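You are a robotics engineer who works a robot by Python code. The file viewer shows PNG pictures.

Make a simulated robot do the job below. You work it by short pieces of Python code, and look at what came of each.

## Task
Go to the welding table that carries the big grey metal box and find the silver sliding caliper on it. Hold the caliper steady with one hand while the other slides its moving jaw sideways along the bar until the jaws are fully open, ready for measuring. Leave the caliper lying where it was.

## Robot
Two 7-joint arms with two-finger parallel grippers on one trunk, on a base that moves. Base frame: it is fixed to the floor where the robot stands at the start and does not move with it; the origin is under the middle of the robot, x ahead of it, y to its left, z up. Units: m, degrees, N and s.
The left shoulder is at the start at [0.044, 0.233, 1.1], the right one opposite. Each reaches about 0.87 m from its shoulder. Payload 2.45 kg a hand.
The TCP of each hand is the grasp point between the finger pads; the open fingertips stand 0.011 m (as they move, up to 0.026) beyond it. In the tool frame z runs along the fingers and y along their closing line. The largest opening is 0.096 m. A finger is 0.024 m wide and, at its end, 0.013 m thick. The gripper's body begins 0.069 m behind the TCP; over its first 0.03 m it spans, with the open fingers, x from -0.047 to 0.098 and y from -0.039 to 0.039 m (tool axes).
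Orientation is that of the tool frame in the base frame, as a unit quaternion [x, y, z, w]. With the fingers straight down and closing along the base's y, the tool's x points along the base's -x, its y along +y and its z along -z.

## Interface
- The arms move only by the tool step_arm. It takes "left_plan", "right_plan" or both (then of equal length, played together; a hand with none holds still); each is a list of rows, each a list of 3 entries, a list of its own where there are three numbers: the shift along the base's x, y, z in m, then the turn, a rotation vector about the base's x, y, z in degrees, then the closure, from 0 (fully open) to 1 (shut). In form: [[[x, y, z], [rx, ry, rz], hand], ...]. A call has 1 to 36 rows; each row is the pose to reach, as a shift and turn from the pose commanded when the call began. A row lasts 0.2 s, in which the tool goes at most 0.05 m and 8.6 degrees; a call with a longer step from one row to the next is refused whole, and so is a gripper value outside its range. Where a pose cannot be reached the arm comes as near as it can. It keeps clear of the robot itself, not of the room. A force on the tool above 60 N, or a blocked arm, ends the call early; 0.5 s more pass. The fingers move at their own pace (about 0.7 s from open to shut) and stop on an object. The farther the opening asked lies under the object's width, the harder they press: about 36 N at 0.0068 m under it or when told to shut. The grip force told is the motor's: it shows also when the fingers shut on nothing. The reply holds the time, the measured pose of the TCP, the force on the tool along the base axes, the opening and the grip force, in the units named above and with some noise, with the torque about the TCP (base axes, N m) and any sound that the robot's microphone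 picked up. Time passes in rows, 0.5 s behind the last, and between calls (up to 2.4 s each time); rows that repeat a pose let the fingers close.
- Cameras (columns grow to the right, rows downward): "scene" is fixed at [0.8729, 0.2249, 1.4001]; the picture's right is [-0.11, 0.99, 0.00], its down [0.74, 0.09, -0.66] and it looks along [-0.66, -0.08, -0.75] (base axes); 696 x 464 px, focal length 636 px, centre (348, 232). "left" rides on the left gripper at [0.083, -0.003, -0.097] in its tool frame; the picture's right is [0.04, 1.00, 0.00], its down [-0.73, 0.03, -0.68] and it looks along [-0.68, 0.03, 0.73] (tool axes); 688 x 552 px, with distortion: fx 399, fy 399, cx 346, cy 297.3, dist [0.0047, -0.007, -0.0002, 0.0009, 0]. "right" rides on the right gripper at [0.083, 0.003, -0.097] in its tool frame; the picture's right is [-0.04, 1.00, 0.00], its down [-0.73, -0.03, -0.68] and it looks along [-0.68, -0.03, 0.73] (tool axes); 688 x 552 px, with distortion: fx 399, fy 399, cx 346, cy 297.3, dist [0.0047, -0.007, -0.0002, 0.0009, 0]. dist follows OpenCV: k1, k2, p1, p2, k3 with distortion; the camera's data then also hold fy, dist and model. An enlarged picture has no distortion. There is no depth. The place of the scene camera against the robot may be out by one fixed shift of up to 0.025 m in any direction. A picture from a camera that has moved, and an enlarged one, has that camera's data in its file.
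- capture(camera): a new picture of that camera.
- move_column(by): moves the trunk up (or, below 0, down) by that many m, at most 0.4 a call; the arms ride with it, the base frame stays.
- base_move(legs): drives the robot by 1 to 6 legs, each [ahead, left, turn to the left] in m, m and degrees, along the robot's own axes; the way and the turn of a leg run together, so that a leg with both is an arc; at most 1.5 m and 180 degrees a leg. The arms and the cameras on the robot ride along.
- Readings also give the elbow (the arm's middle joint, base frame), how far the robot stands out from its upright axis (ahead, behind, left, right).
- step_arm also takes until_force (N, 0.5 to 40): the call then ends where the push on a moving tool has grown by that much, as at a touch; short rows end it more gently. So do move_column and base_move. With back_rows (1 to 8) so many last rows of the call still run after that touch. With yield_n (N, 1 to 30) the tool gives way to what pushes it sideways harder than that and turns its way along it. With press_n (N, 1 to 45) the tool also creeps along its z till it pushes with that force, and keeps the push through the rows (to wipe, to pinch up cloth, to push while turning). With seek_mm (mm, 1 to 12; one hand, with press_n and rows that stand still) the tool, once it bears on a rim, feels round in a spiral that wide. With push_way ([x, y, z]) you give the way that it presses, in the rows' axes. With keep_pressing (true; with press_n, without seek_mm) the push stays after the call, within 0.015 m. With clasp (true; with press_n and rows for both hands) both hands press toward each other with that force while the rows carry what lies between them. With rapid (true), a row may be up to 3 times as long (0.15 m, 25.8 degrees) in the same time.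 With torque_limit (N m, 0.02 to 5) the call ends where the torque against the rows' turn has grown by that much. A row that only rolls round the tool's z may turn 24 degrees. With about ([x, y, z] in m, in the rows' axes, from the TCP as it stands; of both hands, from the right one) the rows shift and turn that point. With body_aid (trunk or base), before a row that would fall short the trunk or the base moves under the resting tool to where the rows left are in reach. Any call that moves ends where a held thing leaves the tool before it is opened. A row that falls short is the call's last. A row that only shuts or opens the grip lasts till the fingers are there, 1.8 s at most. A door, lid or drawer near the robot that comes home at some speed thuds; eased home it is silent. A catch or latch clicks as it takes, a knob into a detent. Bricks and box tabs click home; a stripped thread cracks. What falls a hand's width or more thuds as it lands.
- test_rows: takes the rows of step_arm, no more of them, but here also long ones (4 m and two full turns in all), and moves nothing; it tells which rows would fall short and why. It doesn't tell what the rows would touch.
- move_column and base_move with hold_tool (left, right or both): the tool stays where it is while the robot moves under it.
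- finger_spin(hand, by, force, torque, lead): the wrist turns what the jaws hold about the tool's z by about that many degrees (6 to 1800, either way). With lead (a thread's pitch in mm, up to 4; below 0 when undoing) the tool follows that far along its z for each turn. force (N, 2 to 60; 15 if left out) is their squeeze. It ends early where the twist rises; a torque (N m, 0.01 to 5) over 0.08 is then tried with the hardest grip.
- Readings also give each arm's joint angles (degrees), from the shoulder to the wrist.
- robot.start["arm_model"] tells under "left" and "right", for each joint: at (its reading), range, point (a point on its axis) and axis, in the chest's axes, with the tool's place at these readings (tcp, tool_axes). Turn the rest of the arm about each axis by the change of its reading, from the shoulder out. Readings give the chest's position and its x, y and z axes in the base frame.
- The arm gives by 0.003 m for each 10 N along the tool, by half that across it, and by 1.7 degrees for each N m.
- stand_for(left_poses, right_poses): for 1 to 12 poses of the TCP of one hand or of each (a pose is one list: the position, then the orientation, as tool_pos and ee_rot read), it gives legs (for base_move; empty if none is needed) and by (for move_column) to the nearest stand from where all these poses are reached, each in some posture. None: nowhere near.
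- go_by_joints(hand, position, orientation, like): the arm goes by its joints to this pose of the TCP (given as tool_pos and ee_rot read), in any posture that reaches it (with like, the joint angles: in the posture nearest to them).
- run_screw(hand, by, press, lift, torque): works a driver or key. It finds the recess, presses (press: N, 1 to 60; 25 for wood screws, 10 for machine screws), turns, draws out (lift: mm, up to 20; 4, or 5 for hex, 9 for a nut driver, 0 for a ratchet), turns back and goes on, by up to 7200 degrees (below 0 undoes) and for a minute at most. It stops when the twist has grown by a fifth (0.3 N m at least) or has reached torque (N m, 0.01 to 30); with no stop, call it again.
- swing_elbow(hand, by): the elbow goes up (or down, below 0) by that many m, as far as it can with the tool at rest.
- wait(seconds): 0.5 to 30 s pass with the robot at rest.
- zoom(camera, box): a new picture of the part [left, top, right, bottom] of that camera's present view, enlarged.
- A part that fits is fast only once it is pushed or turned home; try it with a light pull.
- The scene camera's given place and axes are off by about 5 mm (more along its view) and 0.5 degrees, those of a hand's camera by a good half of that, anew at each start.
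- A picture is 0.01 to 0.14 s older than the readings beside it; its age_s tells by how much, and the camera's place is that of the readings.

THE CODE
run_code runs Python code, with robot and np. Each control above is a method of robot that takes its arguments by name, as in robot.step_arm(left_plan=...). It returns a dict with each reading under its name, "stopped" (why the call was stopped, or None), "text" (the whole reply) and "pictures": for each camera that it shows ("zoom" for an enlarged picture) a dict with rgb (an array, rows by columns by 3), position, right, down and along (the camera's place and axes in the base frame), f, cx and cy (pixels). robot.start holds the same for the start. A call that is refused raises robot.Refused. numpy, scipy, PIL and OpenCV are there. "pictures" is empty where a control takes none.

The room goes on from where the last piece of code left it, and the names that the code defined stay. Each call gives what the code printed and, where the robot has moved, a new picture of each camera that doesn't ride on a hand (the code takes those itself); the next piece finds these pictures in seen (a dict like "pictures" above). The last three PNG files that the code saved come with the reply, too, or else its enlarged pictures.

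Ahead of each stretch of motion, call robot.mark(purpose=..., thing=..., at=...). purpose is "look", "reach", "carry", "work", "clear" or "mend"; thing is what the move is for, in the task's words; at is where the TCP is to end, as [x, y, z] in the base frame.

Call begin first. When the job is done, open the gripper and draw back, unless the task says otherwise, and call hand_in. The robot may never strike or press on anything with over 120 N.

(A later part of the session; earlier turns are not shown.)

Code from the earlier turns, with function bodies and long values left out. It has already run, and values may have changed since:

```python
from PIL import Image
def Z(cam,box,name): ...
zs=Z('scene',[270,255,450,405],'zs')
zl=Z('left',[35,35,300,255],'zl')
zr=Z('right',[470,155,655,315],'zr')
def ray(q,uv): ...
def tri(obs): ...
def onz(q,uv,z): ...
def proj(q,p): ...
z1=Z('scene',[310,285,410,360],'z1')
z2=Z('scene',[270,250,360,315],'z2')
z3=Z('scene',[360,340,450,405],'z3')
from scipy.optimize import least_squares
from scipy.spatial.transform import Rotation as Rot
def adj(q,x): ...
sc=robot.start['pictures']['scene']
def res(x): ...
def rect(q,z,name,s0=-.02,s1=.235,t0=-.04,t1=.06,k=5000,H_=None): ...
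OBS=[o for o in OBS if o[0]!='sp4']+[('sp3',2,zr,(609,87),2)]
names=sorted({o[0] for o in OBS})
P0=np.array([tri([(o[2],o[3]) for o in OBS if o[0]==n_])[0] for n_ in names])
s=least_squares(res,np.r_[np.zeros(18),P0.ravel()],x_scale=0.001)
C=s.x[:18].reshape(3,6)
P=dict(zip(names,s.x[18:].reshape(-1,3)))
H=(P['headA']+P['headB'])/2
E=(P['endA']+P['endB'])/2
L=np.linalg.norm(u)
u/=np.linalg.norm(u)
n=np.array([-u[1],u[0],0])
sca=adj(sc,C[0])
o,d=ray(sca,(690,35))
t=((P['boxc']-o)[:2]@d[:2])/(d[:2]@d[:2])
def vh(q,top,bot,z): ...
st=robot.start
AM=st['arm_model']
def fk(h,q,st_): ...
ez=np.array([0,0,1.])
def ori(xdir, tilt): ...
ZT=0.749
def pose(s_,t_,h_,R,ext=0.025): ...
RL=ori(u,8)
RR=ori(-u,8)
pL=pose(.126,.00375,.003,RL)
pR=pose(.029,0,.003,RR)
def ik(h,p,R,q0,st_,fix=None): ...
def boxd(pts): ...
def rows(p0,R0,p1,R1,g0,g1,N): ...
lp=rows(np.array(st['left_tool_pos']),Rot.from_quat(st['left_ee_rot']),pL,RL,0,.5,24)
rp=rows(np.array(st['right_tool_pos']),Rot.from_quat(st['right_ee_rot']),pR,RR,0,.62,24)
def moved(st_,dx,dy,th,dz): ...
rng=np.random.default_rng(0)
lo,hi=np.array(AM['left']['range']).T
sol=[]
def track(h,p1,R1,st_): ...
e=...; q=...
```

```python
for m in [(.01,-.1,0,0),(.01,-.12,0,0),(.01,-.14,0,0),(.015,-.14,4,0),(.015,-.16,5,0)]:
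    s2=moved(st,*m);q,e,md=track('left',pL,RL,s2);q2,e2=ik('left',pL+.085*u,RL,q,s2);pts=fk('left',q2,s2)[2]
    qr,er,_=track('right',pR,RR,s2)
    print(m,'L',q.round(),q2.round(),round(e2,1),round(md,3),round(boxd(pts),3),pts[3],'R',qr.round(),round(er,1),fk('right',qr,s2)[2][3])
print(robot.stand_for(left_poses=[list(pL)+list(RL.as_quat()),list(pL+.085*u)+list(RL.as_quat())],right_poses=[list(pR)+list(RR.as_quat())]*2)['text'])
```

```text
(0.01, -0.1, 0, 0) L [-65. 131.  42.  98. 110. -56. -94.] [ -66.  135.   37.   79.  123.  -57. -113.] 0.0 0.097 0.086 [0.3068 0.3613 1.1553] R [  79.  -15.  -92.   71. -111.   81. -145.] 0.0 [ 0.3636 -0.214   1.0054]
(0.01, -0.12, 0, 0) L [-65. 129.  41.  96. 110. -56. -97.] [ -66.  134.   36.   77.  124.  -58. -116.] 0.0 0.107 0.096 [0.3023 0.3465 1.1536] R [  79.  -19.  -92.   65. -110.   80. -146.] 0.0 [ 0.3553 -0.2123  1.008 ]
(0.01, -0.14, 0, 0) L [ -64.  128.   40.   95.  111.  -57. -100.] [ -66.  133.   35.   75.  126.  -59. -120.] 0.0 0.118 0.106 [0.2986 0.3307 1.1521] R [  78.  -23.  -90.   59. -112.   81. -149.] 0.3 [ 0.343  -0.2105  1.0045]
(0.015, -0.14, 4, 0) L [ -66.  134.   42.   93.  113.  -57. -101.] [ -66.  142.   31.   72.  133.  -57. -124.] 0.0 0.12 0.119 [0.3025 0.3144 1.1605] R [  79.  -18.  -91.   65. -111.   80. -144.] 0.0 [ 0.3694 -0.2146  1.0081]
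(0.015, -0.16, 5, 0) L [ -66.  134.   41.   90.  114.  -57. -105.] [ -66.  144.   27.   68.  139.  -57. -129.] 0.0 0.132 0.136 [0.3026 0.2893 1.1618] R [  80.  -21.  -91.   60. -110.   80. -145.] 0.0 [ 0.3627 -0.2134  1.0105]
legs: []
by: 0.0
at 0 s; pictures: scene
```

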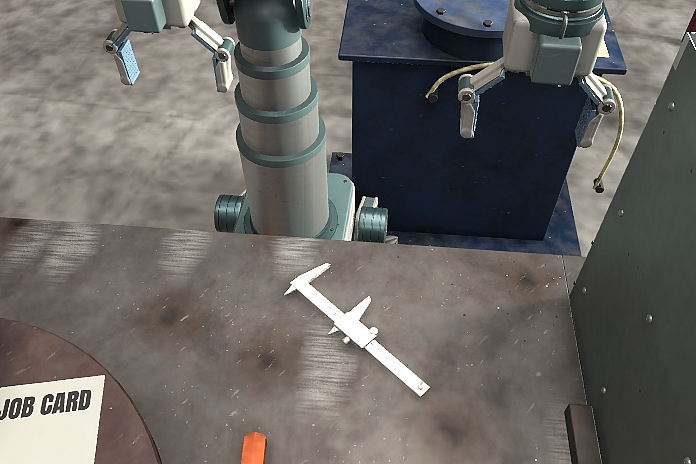

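```python
Rz=Rot.from_euler('z',3,degrees=True)
robot.mark(purpose='reach',thing='silver sliding caliper on the welding table',at=[float(v) for v in Rz.apply(st['left_tool_pos'])+[.018,-.13,0]])
r=robot.base_move(legs=[[0.015,-0.13,3]])
print(r['text'])
st1=r
def cap(c,name=None):
    q=robot.capture(camera=c)['pictures'][c];Image.fromarray(q['rgb']).save((name or c)+'.png');return q
c1l=cap('left');c1r=cap('right')
```

```text
clock: 1.9
left_tool_pos: [0.3936, 0.2304, 1.0033]
left_ee_rot: [-0.025, 1.0, 0.002, 0.0]
left_ft_force: [-0.2, -0.3, 0.2]
left_ft_torque: [0.0, 0.01, 0.04]
left_opening: 0.0961
left_gripper_force: 0.1
left_joint angles: [-12.7, 121.3, 23.8, 121.3, 116.7, -76.7, 39.6]
left_elbow: [0.1225, 0.3995, 1.2699]
right_tool_pos: [0.3336, -0.1452, 0.9736]
right_ee_rot: [-0.026, 1.0, 0.002, -0.001]
right_ft_force: [-0.6, 0.5, 1.7]
right_ft_torque: [-0.03, 0.01, 0.01]
right_opening: 0.096
right_gripper_force: 0.1
right_joint angles: [89.4, 19.8, -67.8, 128.5, -82.4, 109.6, -71.2]
right_elbow: [0.412, -0.4263, 1.074]
trunk travel left (down, up): [-0.269, 0.298]
robot x, y, heading: [0.0204, -0.1221, 3.1]
stands out: [0.444, 0.307, 0.595, 0.401]
chest position: [0.0482, -0.1289, 1.102]
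chest axes: [[0.9925, 0.0532, -0.1097], [-0.0529, 0.9986, 0.0053], [0.1099, 0.0006, 0.9939]]
at 2 s; pictures: scene, left.png, right.png
```

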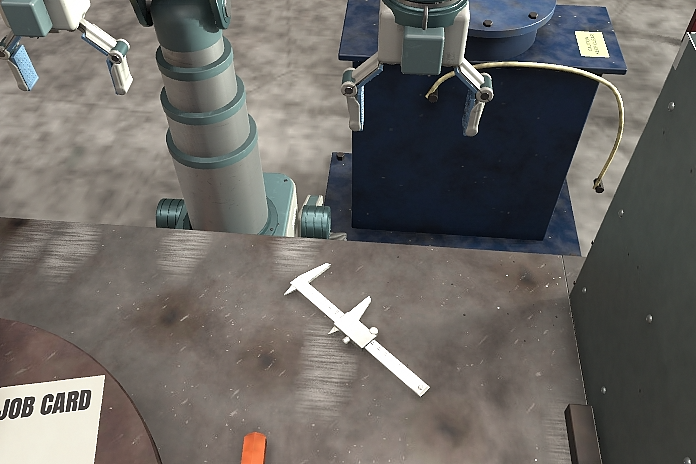

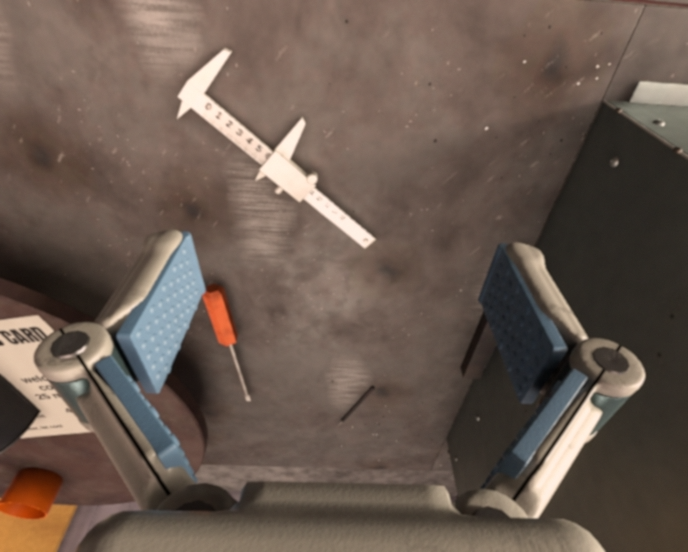

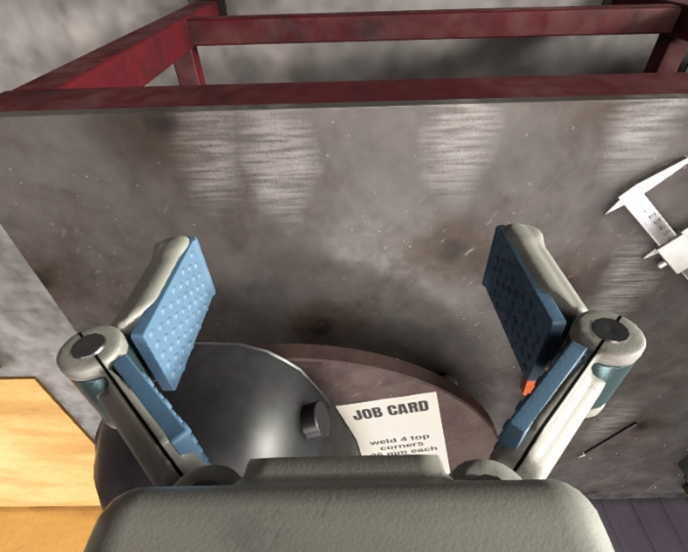

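```python
def ease(a):return a*a*(3-2*a)
def trap(a,b=.22):
    v=1/(1-b)
    return v*a*a/(2*b) if a<b else (1-v*(1-a)**2/(2*b) if a>1-b else v*(a-b/2))
def bez(p0,R0,p1,R1,g0,g1,N,c1=None,c2=None):
    rv=np.degrees((R1*R0.inv()).as_rotvec());out=[]
    c1=p0+(p1-p0)/3 if c1 is None else c1;c2=p0+2*(p1-p0)/3 if c2 is None else c2
    for i in range(1,N+1):
        a=trap(i/N);p=(1-a)**3*p0+3*a*(1-a)**2*c1+3*a*a*(1-a)*c2+a**3*p1
        out.append([[float(v) for v in p-p0],[float(v) for v in rv*a],float(g0+(g1-g0)*a)])
    return out
def cur(r,h):return np.array(r[h+'_tool_pos']),Rot.from_quat(r[h+'_ee_rot'])
fl=lambda p:[float(v) for v in p]
hL=pL+.032*ez;hR=pR+.032*ez
gL,gR=.48,.63
l0,Rl0=cur(st1,'left');r0,Rr0=cur(st1,'right')
lp=bez(l0,Rl0,hL,RL,0,gL,21,c1=l0+(hL-l0)*[.6,.3,.2],c2=hL+.07*ez+.015*u)
rp=bez(r0,Rr0,hR,RR,0,gR,21,c2=hR+.06*ez-.035*u)
ext_l=[[fl(pL-l0),lp[-1][1],gL],[fl(pL+.085*u-l0),lp[-1][1],gL]];ext_r=[[fl(pR-r0),rp[-1][1],gR]]*2
t=robot.test_rows(left_plan=lp+ext_l,right_plan=rp+ext_r);print(t['text'])
if t['text'].startswith('every row'):
    robot.mark(purpose='reach',thing='caliper: bar (right hand) and moving jaw (left hand)',at=fl(hR))
    r=robot.step_arm(left_plan=lp,right_plan=rp);print(r['text']);st2=r
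    print(hL,hR,boxd(fk('left',r['left_joint angles'],r)[2]))
    c2l=cap('left');c2r=cap('right')
```

```text
every row is in reach
clock: 7.2
left_tool_pos: [0.4922, 0.2059, 0.8093]
left_ee_rot: [0.898, 0.435, -0.065, 0.027]
left_ft_force: [-0.1, -0.3, -0.5]
left_ft_torque: [-0.01, 0.0, 0.02]
left_opening: 0.0492
left_gripper_force: 0.0
left_joint angles: [-60.2, 131.2, 41.1, 98.1, 112.4, -59.2, -97.4]
left_elbow: [0.2663, 0.3677, 1.1734]
right_tool_pos: [0.4289, 0.1243, 0.8099]
right_ee_rot: [-0.431, 0.9, 0.03, 0.062]
right_ft_force: [0.5, -0.5, -0.8]
right_ft_torque: [0.01, 0.01, 0.0]
right_opening: 0.0362
right_gripper_force: 0.0
right_joint angles: [87.6, -16.5, -95.4, 71.4, -102.4, 78.7, -138.6]
right_elbow: [0.3845, -0.212, 1.0491]
left joints allow a turn about the tool's z of: [70.0, -280.0]
right joints allow a turn about the tool's z of: [330.0, -30.0]
trunk travel left (down, up): [-0.269, 0.298]
robot x, y, heading: [0.0237, -0.1258, 2.9]
stands out: [0.576, 0.307, 0.556, 0.306]
chest position: [0.0487, -0.1262, 1.1018]
chest axes: [[0.9924, 0.0531, -0.1114], [-0.0531, 0.9986, 0.0034], [0.1114, 0.0026, 0.9938]]
[0.4937 0.2053 0.8088] [0.4316 0.1218 0.8088] 0.10689252123149215
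at 7 s; pictures: scene, left.png, right.png
```

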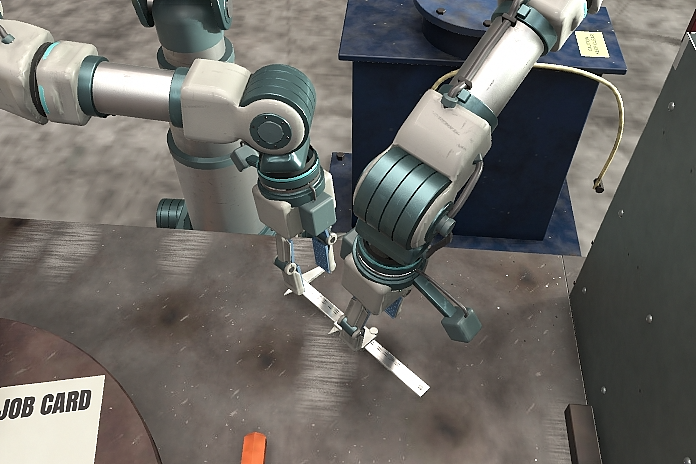

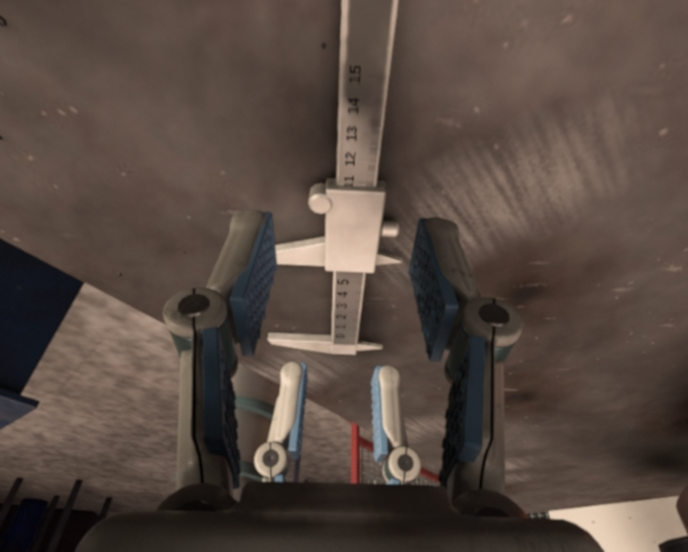

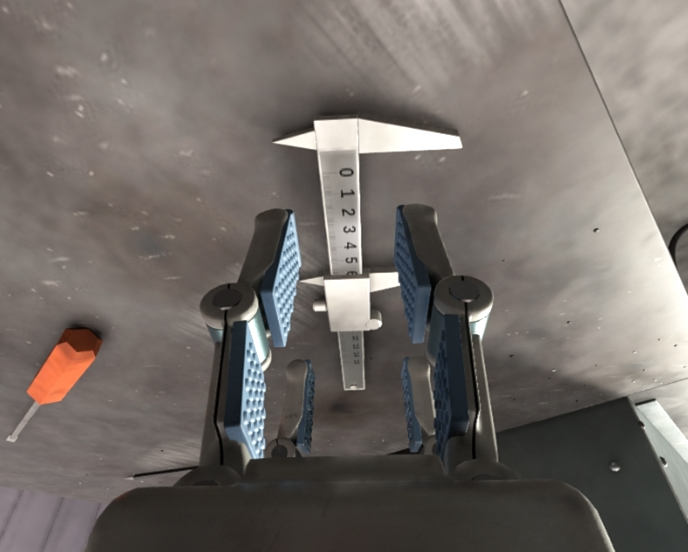

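```python
zl2=Z('left',[200,160,500,400],'zl2');zr2=Z('right',[240,95,480,287],'zr2');zr2b=Z('right',[250,255,450,415],'zr2b')
for k in ['headA','headB','smalltip','slFA','slFB','slBA','wheel','endA','endB','stud']:print(k,proj(zl2,P[k]).round(),proj(zr2,P[k]).round(),proj(zr2b,P[k]).round())
```

```text
zl2 2.28 times; it has an f, cx and cy of its own {'position': array([0.5524, 0.2825, 0.8939]), 'right': array([ 0.8086, -0.5881, -0.0142]), 'down': array([-0.3625, -0.5172,  0.7752]), 'along': array([-0.4632, -0.6218, -0.6315]), 'f': 910.9, 'cx': 335.1, 'cy': 313.2, 'age_s': 0.024} (548, 688, 3)
zr2 2.85 times; it has an f, cx and cy of its own {'position': array([0.3663, 0.0516, 0.8953]), 'right': array([-0.7521,  0.659 ,  0.0055]), 'down': array([0.4197, 0.4726, 0.7749]), 'along': array([ 0.508 ,  0.5851, -0.6321]), 'f': 1139.0, 'cx': 304.3, 'cy': 577.1, 'age_s': 0.051} (548, 688, 3)
zr2b 3.42 times; it has an f, cx and cy of its own {'position': array([0.3663, 0.0516, 0.8953]), 'right': array([-0.7521,  0.659 ,  0.0055]), 'down': array([0.4197, 0.4726, 0.7749]), 'along': array([ 0.508 ,  0.5851, -0.6321]), 'f': 1366.4, 'cx': 330.4, 'cy': 144.7, 'age_s': 0.051} (548, 688, 3)
headA [354. 437.] [204.  70.] [ 209. -464.]
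headB [300. 434.] [329.  62.] [ 360. -473.]
smalltip [415. 420.] [ 84. 129.] [  67. -393.]
slFA [394. 249.] [235. 528.] [248.  86.]
slFB [289. 240.] [362. 516.] [399.  71.]
slBA [421.  66.] [255. 672.] [271. 259.]
wheel [276.  94.] [376. 653.] [416. 235.]
endA [ 478. -624.] [294. 840.] [318. 460.]
endB [ 334. -635.] [350. 839.] [386. 459.]
stud [ 405. -539.] [319. 834.] [348. 452.]
at 7 s; pictures: zl2.png, zr2.png, zr2b.png
```

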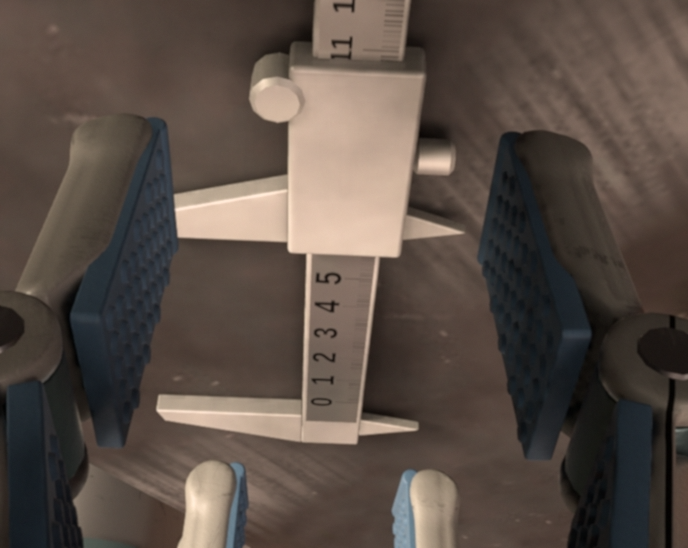

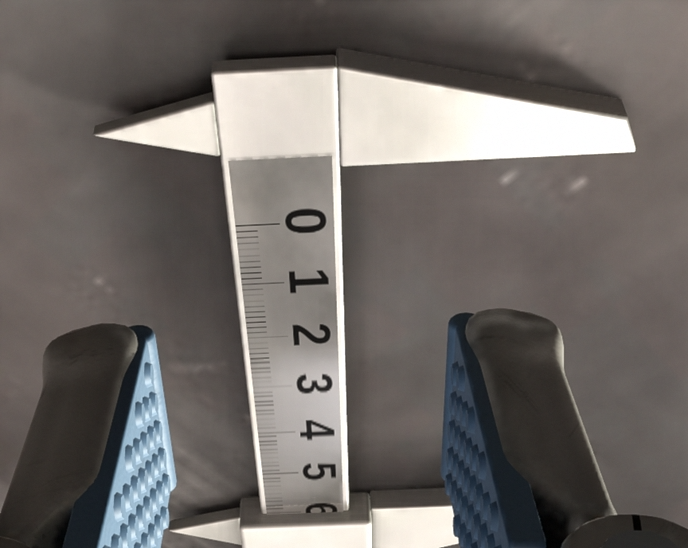

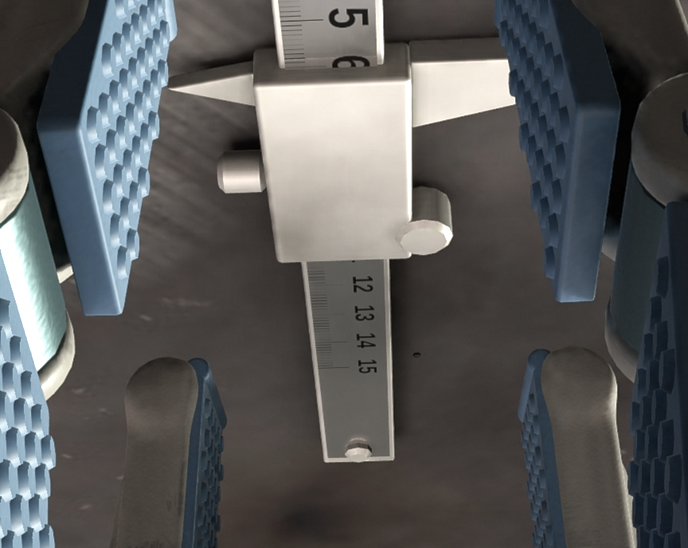

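```python
G={'headA':[(zl2,(357,444)),(zr2,(213,73))],'headB':[(zl2,(302,442)),(zr2,(338,66))],
'smalltip':[(zl2,(418,428)),(zr2,(95,133))],'bigtip':[(zl2,(157,409)),(zr2,(636,151))],
'slFA':[(zl2,(400,256)),(zr2b,(254,86))],'slFB':[(zl2,(288,252)),(zr2b,(411,80))],
'slBA':[(zl2,(425,73)),(zr2b,(276,262))],'wheel':[(zl2,(277,101)),(zr2b,(424,238))],
'Lpad+n,+u':[(zl2,(165,120)),(zr2b,(519,412))],'Lpad-n,+u':[(zl2,(502,134)),(zr2b,(227,420))],
'Lpad+n,-u':[(zl2,(178,238)),(zr2b,(536,350))],'Lpad-n,-u':[(zl2,(479,252)),(zr2b,(205,360))],
'Rpad+n,-u':[(zl2,(247,505)),(zr2,(451,315))],'Rpad-n,-u':[(zl2,(393,510)),(zr2,(152,327))],
'Rpad+n,+u':[(zl2,(242,465)),(zr2,(443,472))],'Rpad-n,+u':[(zl2,(405,471)),(zr2,(176,485))]}
def cc(p):return np.round(1000*np.array([(p-H)@u,(p-H)@n,p[2]-ZT]),1)
P2={}
for k,v in G.items():
    p,e=tri(v);P2[k]=p;print(k,cc(p),e, 'L',cc(onz(*v[0],p[2])),'R',cc(onz(*v[1],p[2])))
for h in ['left','right']:
    p,R=cur(st2,h);print(h,cc(p),cc(p+R.apply([.012,0,.025])),cc(p+R.apply([-.012,0,.025])),np.degrees((R*(RL if h=='left' else RR).inv()).as_rotvec()))
print(robot.capture(camera='left').keys())
```

```text
headA [-0.5 -7.7  8.1] [1.1, 1.1] L [-0.7 -8.8  8.1] R [-0.5 -6.6  8.1]
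headB [-0.7  8.1  8.1] [0.9, 0.9] L [-0.7  7.1  8.1] R [-0.7  9.   8.1]
smalltip [  7.5 -24.3   6.9] [1.3, 1.3] L [  7.1 -25.6   6.9] R [  7.4 -23.    6.9]
bigtip [12.9 47.7  7.6] [0.4, 0.4] L [13.1 47.3  7.6] R [13.  48.1  7.6]
slFA [ 82.1 -11.5  10.4] [1.2, 1.2] L [ 81.9 -12.7  10.4] R [ 81.9 -10.3  10.4]
slFB [81.7 12.3 10.4] [0.8, 0.8] L [81.7 11.5 10.4] R [81.7 13.1 10.4]
slBA [129.2 -11.5  10. ] [0.9, 0.9] L [129.1 -12.4  10. ] R [129.  -10.6  10. ]
wheel [122.   14.6  10.7] [0.8, 0.8] L [122.   13.7  10.7] R [122.1  15.4  10.7]
Lpad+n,+u [137.3  29.7  36.1] [0.5, 0.5] L [137.3  29.2  36.1] R [137.5  30.2  36.1]
Lpad-n,+u [138.  -20.4  36.3] [1.4, 1.4] L [137.7 -21.8  36.3] R [137.3 -19.   36.3]
Lpad+n,-u [113.6  30.1  38.1] [1.1, 1.1] L [113.8  29.   38.1] R [114.   31.2  38.1]
Lpad-n,-u [114.1 -21.   38.4] [1.1, 1.1] L [113.8 -22.1  38.4] R [113.6 -19.9  38.4]
Rpad+n,-u [15.5 20.8 37. ] [0.5, 0.5] L [15.6 20.3 37. ] R [15.6 21.3 37. ]
Rpad-n,-u [ 15.9 -15.6  36.9] [1.3, 1.3] L [ 15.4 -16.9  36.9] R [ 15.7 -14.3  36.9]
Rpad+n,+u [39.7 21.  39.2] [0.4, 0.4] L [39.8 20.6 39.2] R [39.8 21.4 39.2]
Rpad-n,+u [ 40.5 -15.9  39.4] [1.3, 1.3] L [ 40.1 -17.3  39.4] R [ 40.2 -14.5  39.4]
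left [129.    5.2  60.3] [137.4   5.5  33.9] [113.6   5.3  37.2] [0.2429 0.3964 0.3188]
right [25.8  3.7 60.9] [17.3  3.7 34.5] [41.1  3.7 37.8] [-0.0605  0.0894 -0.1602]
dict_keys(['stopped', 'text', 'taken', 'pictures'])
at 7 s; pictures: none, as the robot has not moved
```

```python
def tipt(q,uv,r,h):
    p,R=cur(r,h);o,d=ray(q,uv);o=R.inv().apply(o-p);d=R.inv().apply(d);return (o+d*(0.012-o[0])/d[0])*1000
print('L96',tipt(cap0_left,(191,232),st,'left'),tipt(cap0_left,(501,243),st,'left'))
print('L49',tipt(zl2,(165,120),st2,'left'),tipt(zl2,(502,134),st2,'left'))
print('R96',tipt(cap0_right,(195,237),st,'right'),tipt(cap0_right,(498,226),st,'right'))
print('R36',tipt(zr2,(152,327),st2,'right'),tipt(zr2,(451,315),st2,'right'))
```

```text
L96 [ 12.     -48.6405   3.9294] [12.     45.4744  3.5563]
L49 [ 12.     -23.6074  22.5866] [12.     27.1957 22.0422]
R96 [ 12.     -49.0074  10.0376] [12.     47.991  10.3026]
R36 [ 12.     -18.4254  24.515 ] [12.     17.8888 24.7345]
at 7 s; pictures: none, as the robot has not moved
```

```python
dzs=[3,9,16,22,26.5,29.5,31,32,32.8,33.6,34.4,35.2,36,36.8,37.6,38.4]
dR=-.0024*n+.001*u;dL=-.0005*n+.0005*u
rp=[[fl(dR*min(1,d/20)-ez*d/1000),[0,0,0],gR] for d in dzs]
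lp=[[fl(dL*min(1,d/20)-ez*d/1000*.8),[0,0,0],gL] for d in dzs]
robot.mark(purpose='reach',thing='caliper bar behind the fixed jaw',at=fl(cur(st2,'right')[0]+dR-.035*ez))
r=robot.step_arm(left_plan=lp,right_plan=rp,until_force=3);print(r['text']);st3=r
for h in ['left','right']:print(h,cc(cur(r,h)[0]))
zl3=Z('left',[200,160,500,400],'zl3');zr3=Z('right',[220,150,500,374],'zr3')
```

```text
clock: 10.0
left_tool_pos: [0.4928, 0.2059, 0.7837]
left_ee_rot: [0.9, 0.43, -0.062, 0.027]
left_ft_force: [-0.1, -0.5, -0.8]
left_ft_torque: [-0.01, -0.01, 0.0]
left_opening: 0.0492
left_gripper_force: 0.1
left_joint angles: [-61.4, 133.9, 36.9, 97.0, 113.6, -53.8, -98.8]
left_elbow: [0.2777, 0.3586, 1.1709]
right_tool_pos: [0.432, 0.1233, 0.7763]
right_ee_rot: [-0.431, 0.9, 0.03, 0.062]
right_ft_force: [0.3, -0.8, 0.2]
right_ft_torque: [-0.03, 0.0, 0.01]
right_opening: 0.0362
right_gripper_force: 0.0
right_joint angles: [84.7, -16.9, -98.0, 69.0, -104.1, 75.9, -139.7]
right_elbow: [0.3804, -0.2078, 1.0301]
left joints allow a turn about the tool's z of: [70.0, -280.0]
right joints allow a turn about the tool's z of: [330.0, -30.0]
trunk travel left (down, up): [-0.268, 0.298]
robot x, y, heading: [0.0237, -0.1258, 2.9]
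stands out: [0.576, 0.307, 0.545, 0.306]
chest position: [0.0487, -0.1263, 1.102]
chest axes: [[0.9924, 0.0531, -0.1112], [-0.0531, 0.9986, 0.0035], [0.1112, 0.0024, 0.9938]]
stopped in row 11 (right hand): the force on the tool changed by as much as was asked; the commanded pose now lies on the row's line, as far along as the tool got
left [129.4   4.8  34.7]
right [26.9  0.7 27.3]
zl3 2.28 times; it has an f, cx and cy of its own {'position': array([0.5519, 0.2807, 0.8688]), 'right': array([ 0.8038, -0.5949, -0.0105]), 'down': array([-0.3722, -0.5164,  0.7712]), 'along': array([-0.4642, -0.616 , -0.6365]), 'f': 910.9, 'cx': 335.1, 'cy': 313.2, 'age_s': 0.055} (548, 688, 3)
zr3 2.45 times; it has an f, cx and cy of its own {'position': array([0.3683, 0.0508, 0.8631]), 'right': array([-0.7528,  0.6583,  0.0046]), 'down': array([0.4191, 0.4739, 0.7745]), 'along': array([ 0.5076,  0.5849, -0.6327]), 'f': 975.8, 'cx': 310.1, 'cy': 360.0, 'age_s': 0.049} (548, 688, 3)
at 10 s; pictures: scene, zl3.png, zr3.png
```

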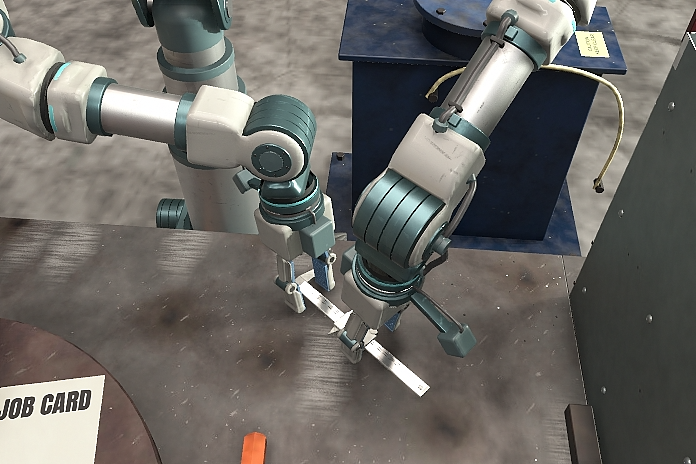

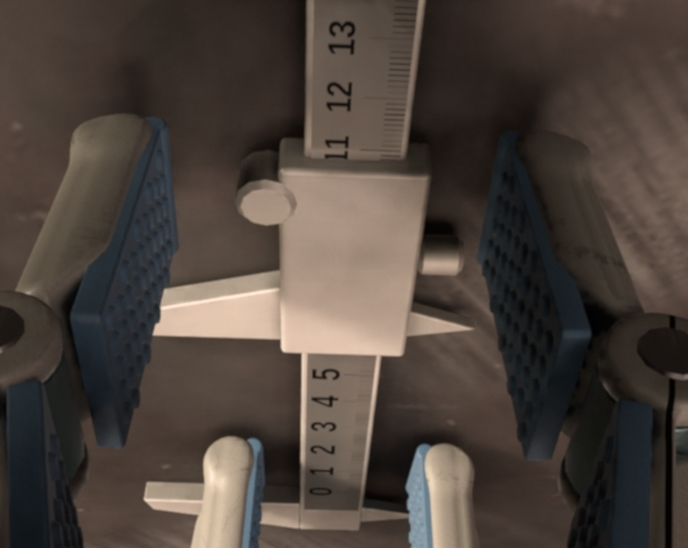

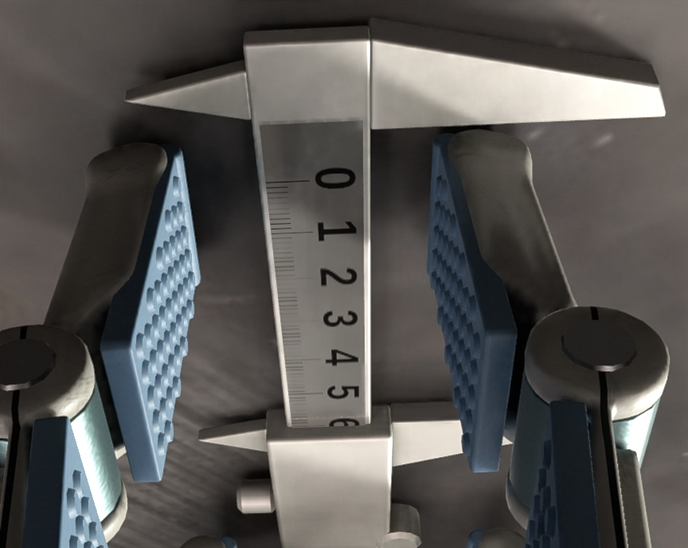

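```python
dR=.0004*n+.0007*ez;dL=-.0056*ez
gs=[.70,.76,.81,.86,.90]
rp=[[fl(dR),[0,0,0],g] for g in gs];lp=[[fl(dL*a),[0,0,0],gL] for a in [.2,.45,.7,.9,1]]
robot.mark(purpose='reach',thing='caliper bar, to hold the caliper steady',at=fl(cur(st3,'right')[0]+dR))
r=robot.step_arm(left_plan=lp,right_plan=rp);print(r['text']);st4=r
for h in ['left','right']:print(h,cc(cur(r,h)[0]))
zl4=Z('left',[200,160,500,400],'zl4');zr4=Z('right',[220,150,500,374],'zr4')
```

```text
clock: 12.0
left_tool_pos: [0.4929, 0.206, 0.7784]
left_ee_rot: [0.9, 0.43, -0.062, 0.028]
left_ft_force: [0.4, 0.0, 0.1]
left_ft_torque: [0.0, 0.0, 0.03]
left_opening: 0.0492
left_gripper_force: 0.0
left_joint angles: [-62.0, 134.0, 36.9, 96.7, 113.4, -53.3, -98.9]
left_elbow: [0.2804, 0.3556, 1.1723]
right_tool_pos: [0.4325, 0.1245, 0.7776]
right_ee_rot: [-0.431, 0.9, 0.031, 0.062]
right_ft_force: [0.7, -0.9, 0.2]
right_ft_torque: [-0.15, 0.07, 0.02]
right_opening: 0.016
right_gripper_force: 35.4
right_joint angles: [84.8, -17.0, -97.9, 68.9, -104.0, 75.8, -139.8]
right_elbow: [0.3804, -0.2078, 1.0301]
left joints allow a turn about the tool's z of: [70.0, -280.0]
right joints allow a turn about the tool's z of: [330.0, -30.0]
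trunk travel left (down, up): [-0.268, 0.298]
robot x, y, heading: [0.0237, -0.1258, 2.9]
stands out: [0.576, 0.307, 0.544, 0.306]
chest position: [0.0487, -0.1263, 1.102]
chest axes: [[0.9924, 0.0531, -0.1112], [-0.0531, 0.9986, 0.0035], [0.1112, 0.0024, 0.9938]]
left [129.5   4.8  29.4]
right [28.2  1.  28.6]
zl4 2.28 times; it has an f, cx and cy of its own {'position': array([0.5517, 0.2821, 0.8634]), 'right': array([ 0.8032, -0.5955, -0.0105]), 'down': array([-0.3715, -0.5147,  0.7727]), 'along': array([-0.4655, -0.6168, -0.6347]), 'f': 910.9, 'cx': 335.1, 'cy': 313.2, 'age_s': 0.043} (548, 688, 3)
zr4 2.45 times; it has an f, cx and cy of its own {'position': array([0.3705, 0.0516, 0.8633]), 'right': array([-0.7536,  0.6574,  0.0068]), 'down': array([0.4186, 0.4718, 0.776 ]), 'along': array([ 0.5069,  0.5877, -0.6306]), 'f': 975.8, 'cx': 310.1, 'cy': 360.0, 'age_s': 0.037} (548, 688, 3)
at 12 s; pictures: scene, zl4.png, zr4.png
```

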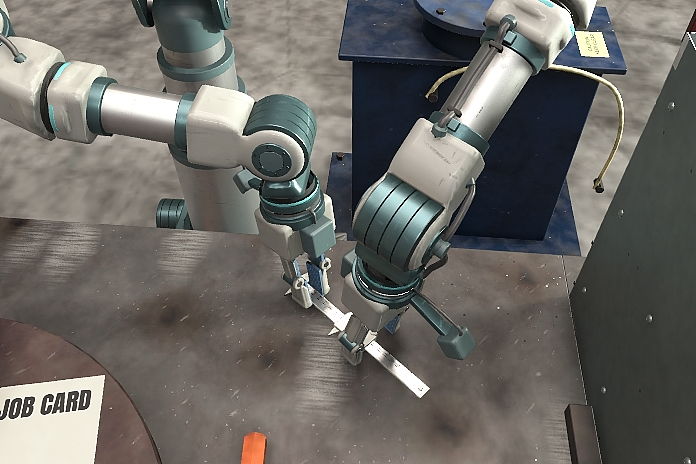

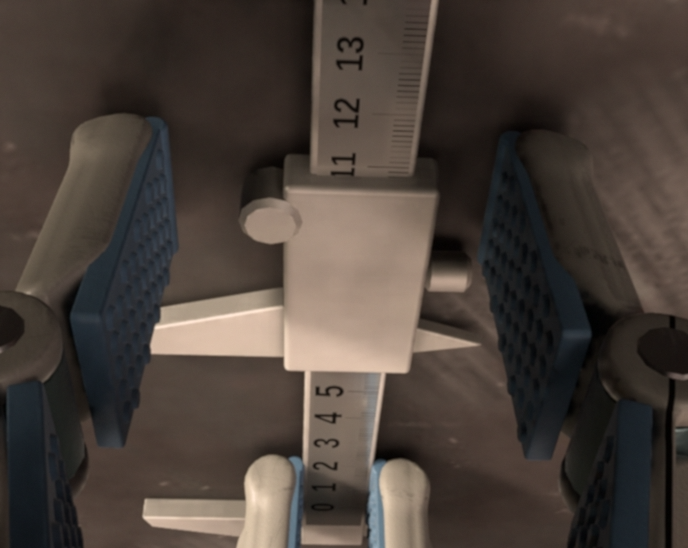

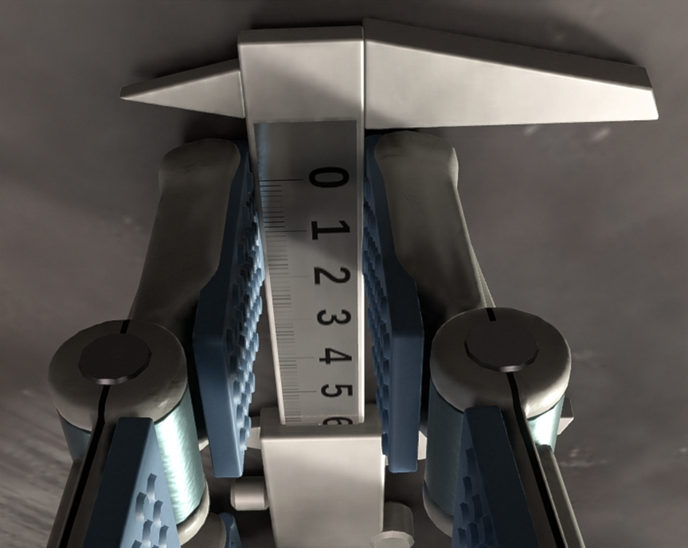

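```python
dL=-.001*n
gL2=.73
lp=[[fl(dL),[0,0,0],g] for g in [.55,.61,.66,.70,gL2]]
robot.mark(purpose='reach',thing='moving jaw of the caliper',at=fl(cur(st4,'left')[0]+dL))
r=robot.step_arm(left_plan=lp);print(r['text']);st5=r
for h in ['left','right']:print(h,cc(cur(r,h)[0]))
zl5=Z('left',[200,160,500,400],'zl5');c5l=cap('left');zs5=Z('scene',[270,255,450,405],'zs5')
```

```text
clock: 14.2
left_tool_pos: [0.4927, 0.2048, 0.7772]
left_ee_rot: [0.9, 0.43, -0.064, 0.028]
left_ft_force: [-0.4, -0.1, 0.8]
left_mean force: [-0.42, -0.4, 0.15]
left_ft_torque: [-0.01, -0.12, 0.08]
left_opening: 0.0307
left_gripper_force: 23.7
left_joint angles: [-62.4, 134.2, 37.3, 96.1, 114.0, -53.6, -99.4]
left_elbow: [0.2842, 0.3565, 1.1688]
right_tool_pos: [0.4326, 0.1248, 0.7776]
right_ee_rot: [-0.431, 0.9, 0.031, 0.062]
right_ft_force: [0.9, 0.7, 1.1]
right_mean force: [0.53, 0.61, 0.71]
right_ft_torque: [-0.04, 0.13, -0.01]
right_opening: 0.016
right_gripper_force: 35.3
right_joint angles: [84.8, -17.0, -97.9, 68.9, -104.0, 75.8, -139.9]
right_elbow: [0.3804, -0.2078, 1.0301]
left joints allow a turn about the tool's z of: [70.0, -280.0]
trunk travel left (down, up): [-0.268, 0.298]
robot x, y, heading: [0.0237, -0.1258, 2.9]
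stands out: [0.578, 0.307, 0.544, 0.306]
chest position: [0.0487, -0.1262, 1.102]
chest axes: [[0.9924, 0.0531, -0.1112], [-0.0531, 0.9986, 0.0034], [0.1112, 0.0025, 0.9938]]
left [128.5   4.2  28.2]
right [28.5  1.1 28.6]
zl5 2.28 times; it has an f, cx and cy of its own {'position': array([0.5536, 0.2813, 0.863 ]), 'right': array([ 0.8021, -0.5971, -0.0117]), 'down': array([-0.3695, -0.5115,  0.7758]), 'along': array([-0.4692, -0.6179, -0.6309]), 'f': 910.9, 'cx': 335.1, 'cy': 313.2, 'age_s': 0.052} (548, 688, 3)
zs5 3.09 times; it has an f, cx and cy of its own {'position': array([0.8729, 0.2249, 1.4001]), 'right': array([-0.1146,  0.9934,  0.    ]), 'down': array([ 0.7427,  0.0857, -0.6641]), 'along': array([-0.6597, -0.0761, -0.7476]), 'f': 1966.0, 'cx': 310.9, 'cy': -71.1, 'age_s': 0.055} (464, 696, 3)
at 14 s; pictures: scene, zl5.png, left.png, zs5.png
```

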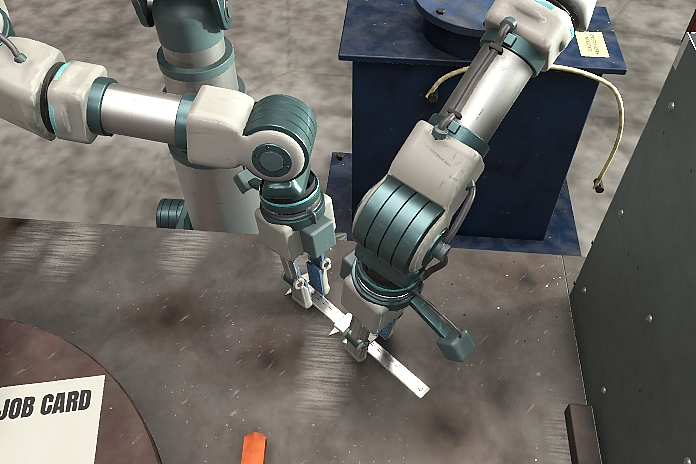

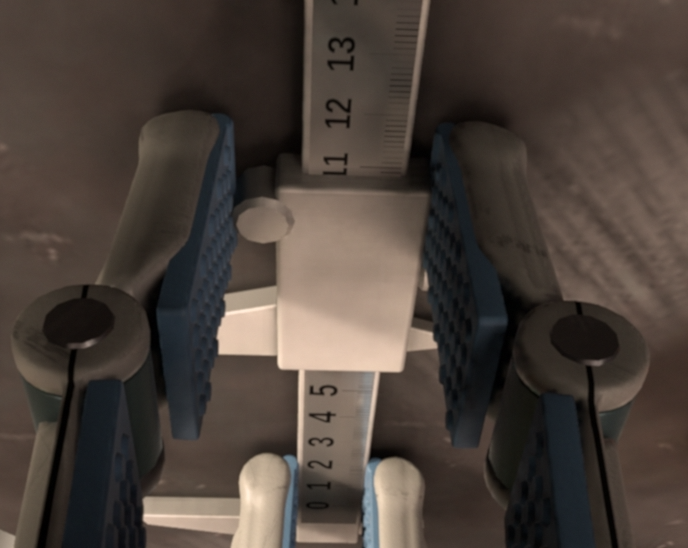

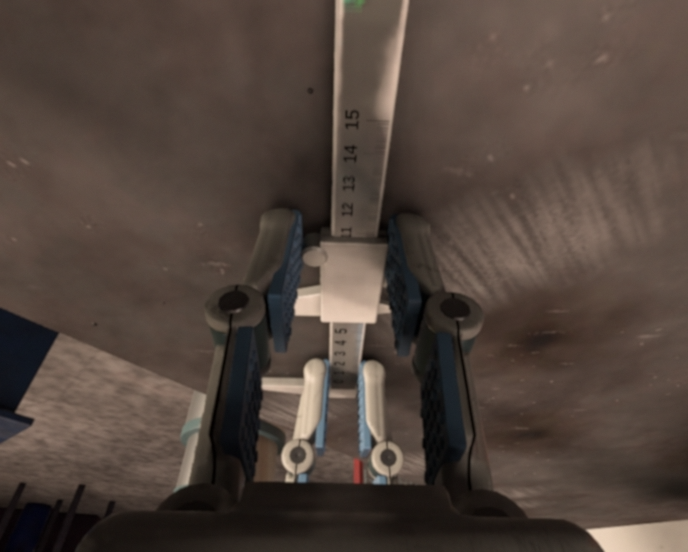

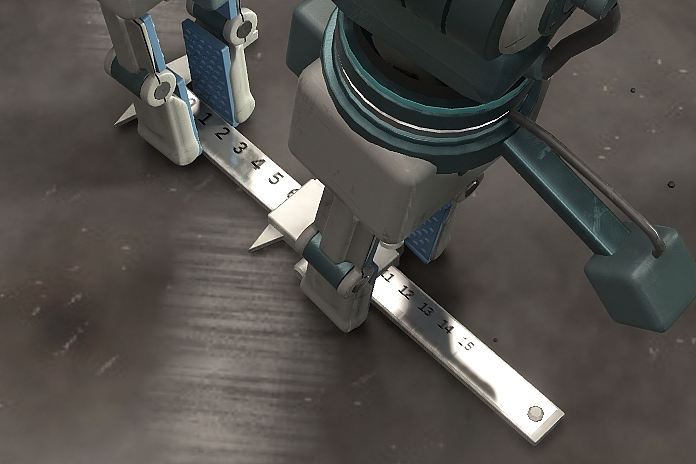

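```python
a=np.radians(50.95);u2=np.array([np.cos(a),np.sin(a),0])
ds=[1.5,4.5]+list(np.arange(9,68,4.8))+[70,72.5]+list(np.arange(74,87,1.3))
print(len(ds),ds[-1])
lp=[[fl(u2*d/1000),[0,0,0],gL2] for d in ds]
t=robot.test_rows(left_plan=lp);print(t['text'])
robot.mark(purpose='work',thing='moving jaw of the caliper, slid fully open along the bar',at=fl(cur(st5,'left')[0]+u2*.076))
r=robot.step_arm(left_plan=lp,until_force=9);print(r['text']);st6=r
for h in ['left','right']:print(h,cc(cur(r,h)[0]),np.array(r[h+'_ft_force'])@np.c_[u,n,ez])
print(boxd(fk('left',r['left_joint angles'],r)[2]))
zl6=Z('left',[200,160,500,400],'zl6');zr6=Z('right',[280,290,430,410],'zr6');zs6=Z('scene',[270,255,450,405],'zs6')
```

```text
27 85.69999999999997
every row is in reach
clock: 19.1
left_tool_pos: [0.5405, 0.2639, 0.7778]
left_ee_rot: [0.9, 0.43, -0.066, 0.029]
left_ft_force: [-0.3, -0.8, 1.1]
left_ft_torque: [-0.05, 0.13, -0.05]
left_opening: 0.0307
left_gripper_force: 24.0
left_joint angles: [-66.1, 136.3, 37.1, 79.4, 123.4, -57.8, -115.4]
left_elbow: [0.2923, 0.3443, 1.158]
right_tool_pos: [0.435, 0.1253, 0.7773]
right_ee_rot: [-0.431, 0.899, 0.032, 0.066]
right_ft_force: [0.7, 0.3, 1.4]
right_ft_torque: [-0.03, -0.08, 0.0]
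right_opening: 0.016
right_gripper_force: 34.7
right_joint angles: [84.7, -17.1, -98.0, 68.5, -104.2, 75.5, -140.1]
right_elbow: [0.3786, -0.2099, 1.0367]
left joints allow a turn about the tool's z of: [50.0, -290.0]
trunk travel left (down, up): [-0.269, 0.298]
robot x, y, heading: [0.0237, -0.1258, 2.9]
stands out: [0.627, 0.307, 0.531, 0.306]
chest position: [0.0491, -0.1274, 1.1008]
chest axes: [[0.9924, 0.0531, -0.1107], [-0.0531, 0.9986, 0.0034], [0.1107, 0.0025, 0.9938]]
stopped in row 22 (left hand): the force on the tool changed by as much as was asked; the commanded pose now lies on the row's line, as far along as the tool got
left [204.5   3.8  28.8] [-0.8121 -0.2655  1.1   ]
right [30.3 -0.4 28.3] [ 0.6715 -0.3592  1.4   ]
0.09416722164888798
zl6 2.28 times; it has an f, cx and cy of its own {'position': array([0.6003, 0.3385, 0.8621]), 'right': array([ 0.8025, -0.5965, -0.0118]), 'down': array([-0.3678, -0.5103,  0.7774]), 'along': array([-0.4697, -0.6196, -0.6289]), 'f': 910.9, 'cx': 335.1, 'cy': 313.2, 'age_s': 0.025} (548, 688, 3)
zr6 4.56 times; it has an f, cx and cy of its own {'position': array([0.3709, 0.0534, 0.8634]), 'right': array([-0.7531,  0.6579,  0.0078]), 'down': array([0.4174, 0.4685, 0.7787]), 'along': array([ 0.5086,  0.5897, -0.6275]), 'f': 1821.1, 'cx': 303.1, 'cy': 33.3, 'age_s': 0.052} (548, 688, 3)
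zs6 3.09 times; it has an f, cx and cy of its own {'position': array([0.8729, 0.2249, 1.4001]), 'right': array([-0.1146,  0.9934,  0.    ]), 'down': array([ 0.7427,  0.0857, -0.6641]), 'along': array([-0.6597, -0.0761, -0.7476]), 'f': 1966.0, 'cx': 310.9, 'cy': -71.1, 'age_s': 0.028} (464, 696, 3)
at 19 s; pictures: scene, zl6.png, zr6.png, zs6.png
```

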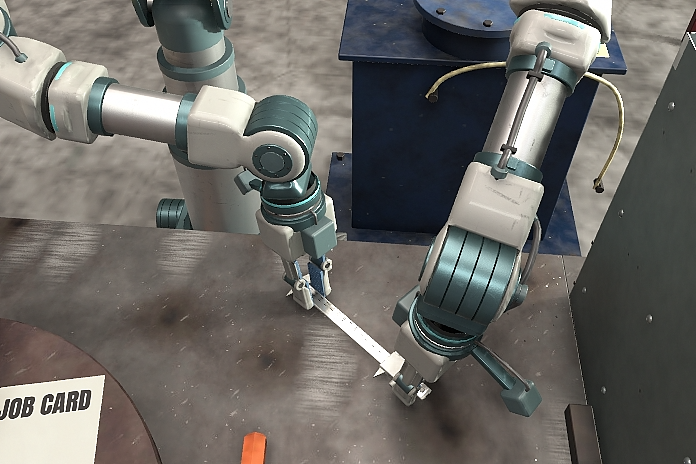

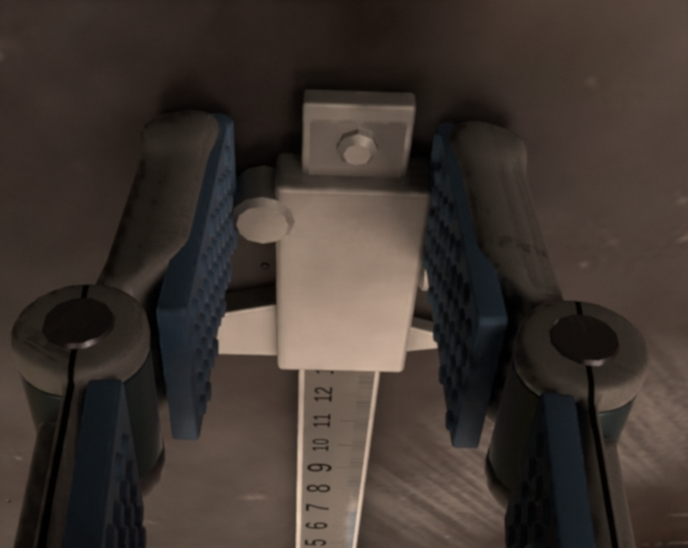

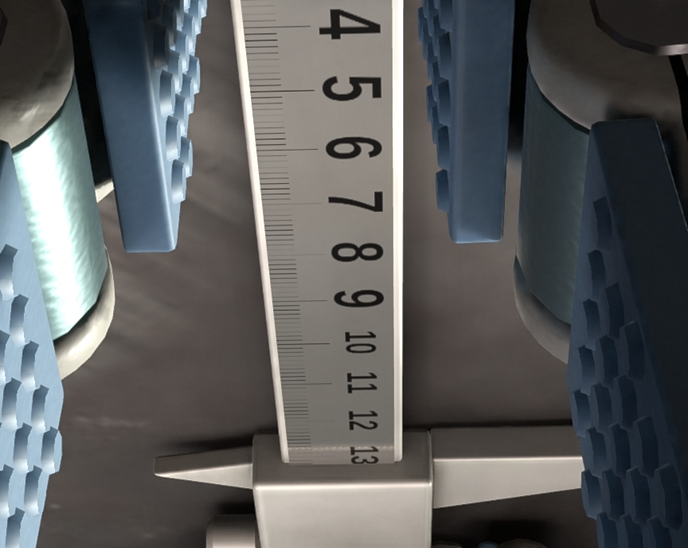

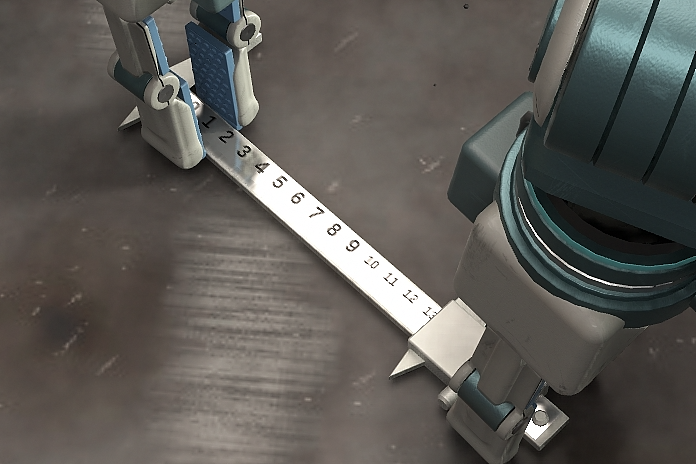

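```python
ze=Z('left',[305,185,405,265],'ze')
zt=.7565
for k,uv in {'end':(358,105),'studbase':(357,146),'studnear':(357,129),'sliderface':(355,176)}.items():print(k,cc(onz(zl6,uv,zt)))
print('before: face',cc(onz(zl5,(355,176),zt)),'12',cc(onz(zl5,(385,114),zt)))
print('scale: 12',cc(onz(zr6,(310,420),zt)),'face',cc(onz(zr6,(310,463),zt)))
zs6b=Z('scene',[385,360,455,410],'zs6b')
```

```text
ze 6.85 times; it has an f, cx and cy of its own {'position': array([0.6003, 0.3385, 0.8621]), 'right': array([ 0.8025, -0.5965, -0.0118]), 'down': array([-0.3678, -0.5103,  0.7774]), 'along': array([-0.4697, -0.6196, -0.6289]), 'f': 2732.7, 'cx': 282.3, 'cy': 768.8, 'age_s': 0.025} (548, 688, 3)
end [217.3  -1.3   7.5]
studbase [209.6  -1.6   7.5]
studnear [212.9  -1.4   7.5]
sliderface [203.6  -1.6   7.5]
before: face [129.4  -0.8   7.5] 12 [141.7  -4.6   7.5]
scale: 12 [145.   -2.7   7.5] face [157.3  -3.2   7.5]
zs6b 9.28 times; it has an f, cx and cy of its own {'position': array([0.8729, 0.2249, 1.4001]), 'right': array([-0.1146,  0.9934,  0.    ]), 'down': array([ 0.7427,  0.0857, -0.6641]), 'along': array([-0.6597, -0.0761, -0.7476]), 'f': 5898.1, 'cx': -320.2, 'cy': -1187.8, 'age_s': 0.028} (464, 696, 3)
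at 19 s; pictures: ze.png, zs6b.png
```

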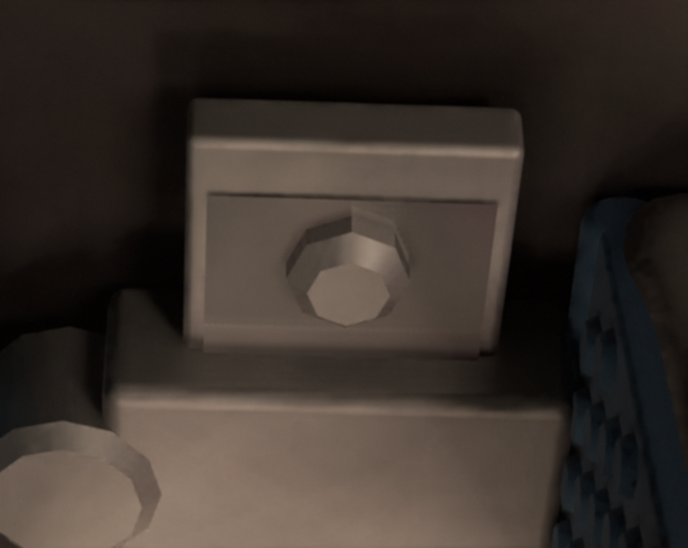

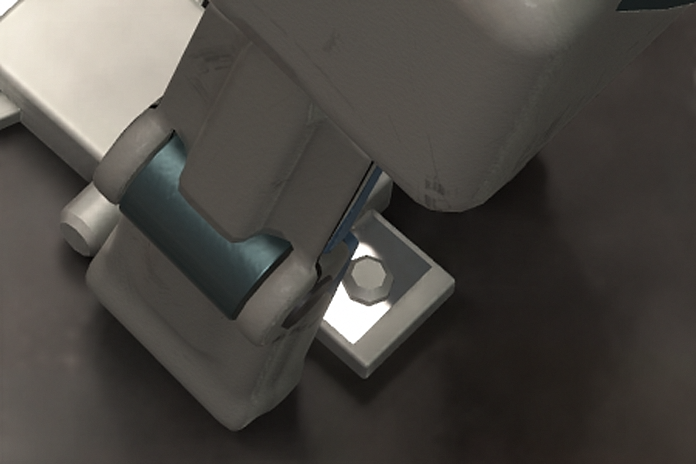

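```python
lp=[[fl(u2*d/1000),[0,0,0],gL2] for d in [1,2,3,3.6]]
robot.mark(purpose='work',thing='moving jaw, pulled lightly home against its end stop',at=fl(cur(st6,'left')[0]+u2*.003))
r=robot.step_arm(left_plan=lp);print(r['text']);st7=r
for h in ['left','right']:print(h,cc(cur(r,h)[0]),np.array(r[h+'_ft_force'])@np.c_[u,n,ez])
ze2=Z('left',[305,185,405,265],'ze2');zr7=Z('right',[280,290,430,410],'zr7')
```

```text
clock: 20.0
left_tool_pos: [0.5409, 0.2634, 0.7777]
left_ee_rot: [0.9, 0.43, -0.066, 0.029]
left_ft_force: [-3.9, -4.9, 2.0]
left_ft_torque: [-0.08, -0.02, -0.01]
left_opening: 0.0307
left_gripper_force: 23.4
left_joint angles: [-66.2, 136.3, 37.3, 78.9, 123.5, -58.0, -115.8]
left_elbow: [0.2949, 0.3469, 1.1547]
right_tool_pos: [0.4341, 0.1265, 0.778]
right_ee_rot: [-0.431, 0.899, 0.032, 0.066]
right_ft_force: [4.6, 3.6, -0.2]
right_ft_torque: [0.08, -0.03, -0.1]
right_opening: 0.016
right_gripper_force: 34.7
right_joint angles: [84.6, -17.3, -97.9, 68.1, -104.1, 75.5, -140.2]
right_elbow: [0.3775, -0.208, 1.0319]
left joints allow a turn about the tool's z of: [50.0, -290.0]
trunk travel left (down, up): [-0.269, 0.298]
robot x, y, heading: [0.0237, -0.1258, 2.9]
stands out: [0.628, 0.307, 0.531, 0.306]
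chest position: [0.0491, -0.1275, 1.1008]
chest axes: [[0.9924, 0.0531, -0.1107], [-0.0531, 0.9986, 0.0035], [0.1107, 0.0024, 0.9938]]
left [204.3   3.1  28.7] [-6.2626 -0.0155  2.    ]
right [30.7  1.  29. ] [ 5.6847 -1.3432 -0.2   ]
ze2 6.85 times; it has an f, cx and cy of its own {'position': array([0.601 , 0.3407, 0.8616]), 'right': array([ 0.8022, -0.5969, -0.0125]), 'down': array([-0.3672, -0.5097,  0.7781]), 'along': array([-0.4708, -0.6196, -0.628 ]), 'f': 2732.7, 'cx': 282.3, 'cy': 768.8, 'age_s': 0.041} (548, 688, 3)
zr7 4.56 times; it has an f, cx and cy of its own {'position': array([0.3716, 0.054 , 0.8626]), 'right': array([-0.7526,  0.6584,  0.007 ]), 'down': array([0.4175, 0.4689, 0.7784]), 'along': array([ 0.5092,  0.5887, -0.6277]), 'f': 1821.1, 'cx': 303.1, 'cy': 33.3, 'age_s': 0.035} (548, 688, 3)
at 20 s; pictures: scene, ze2.png, zr7.png
```

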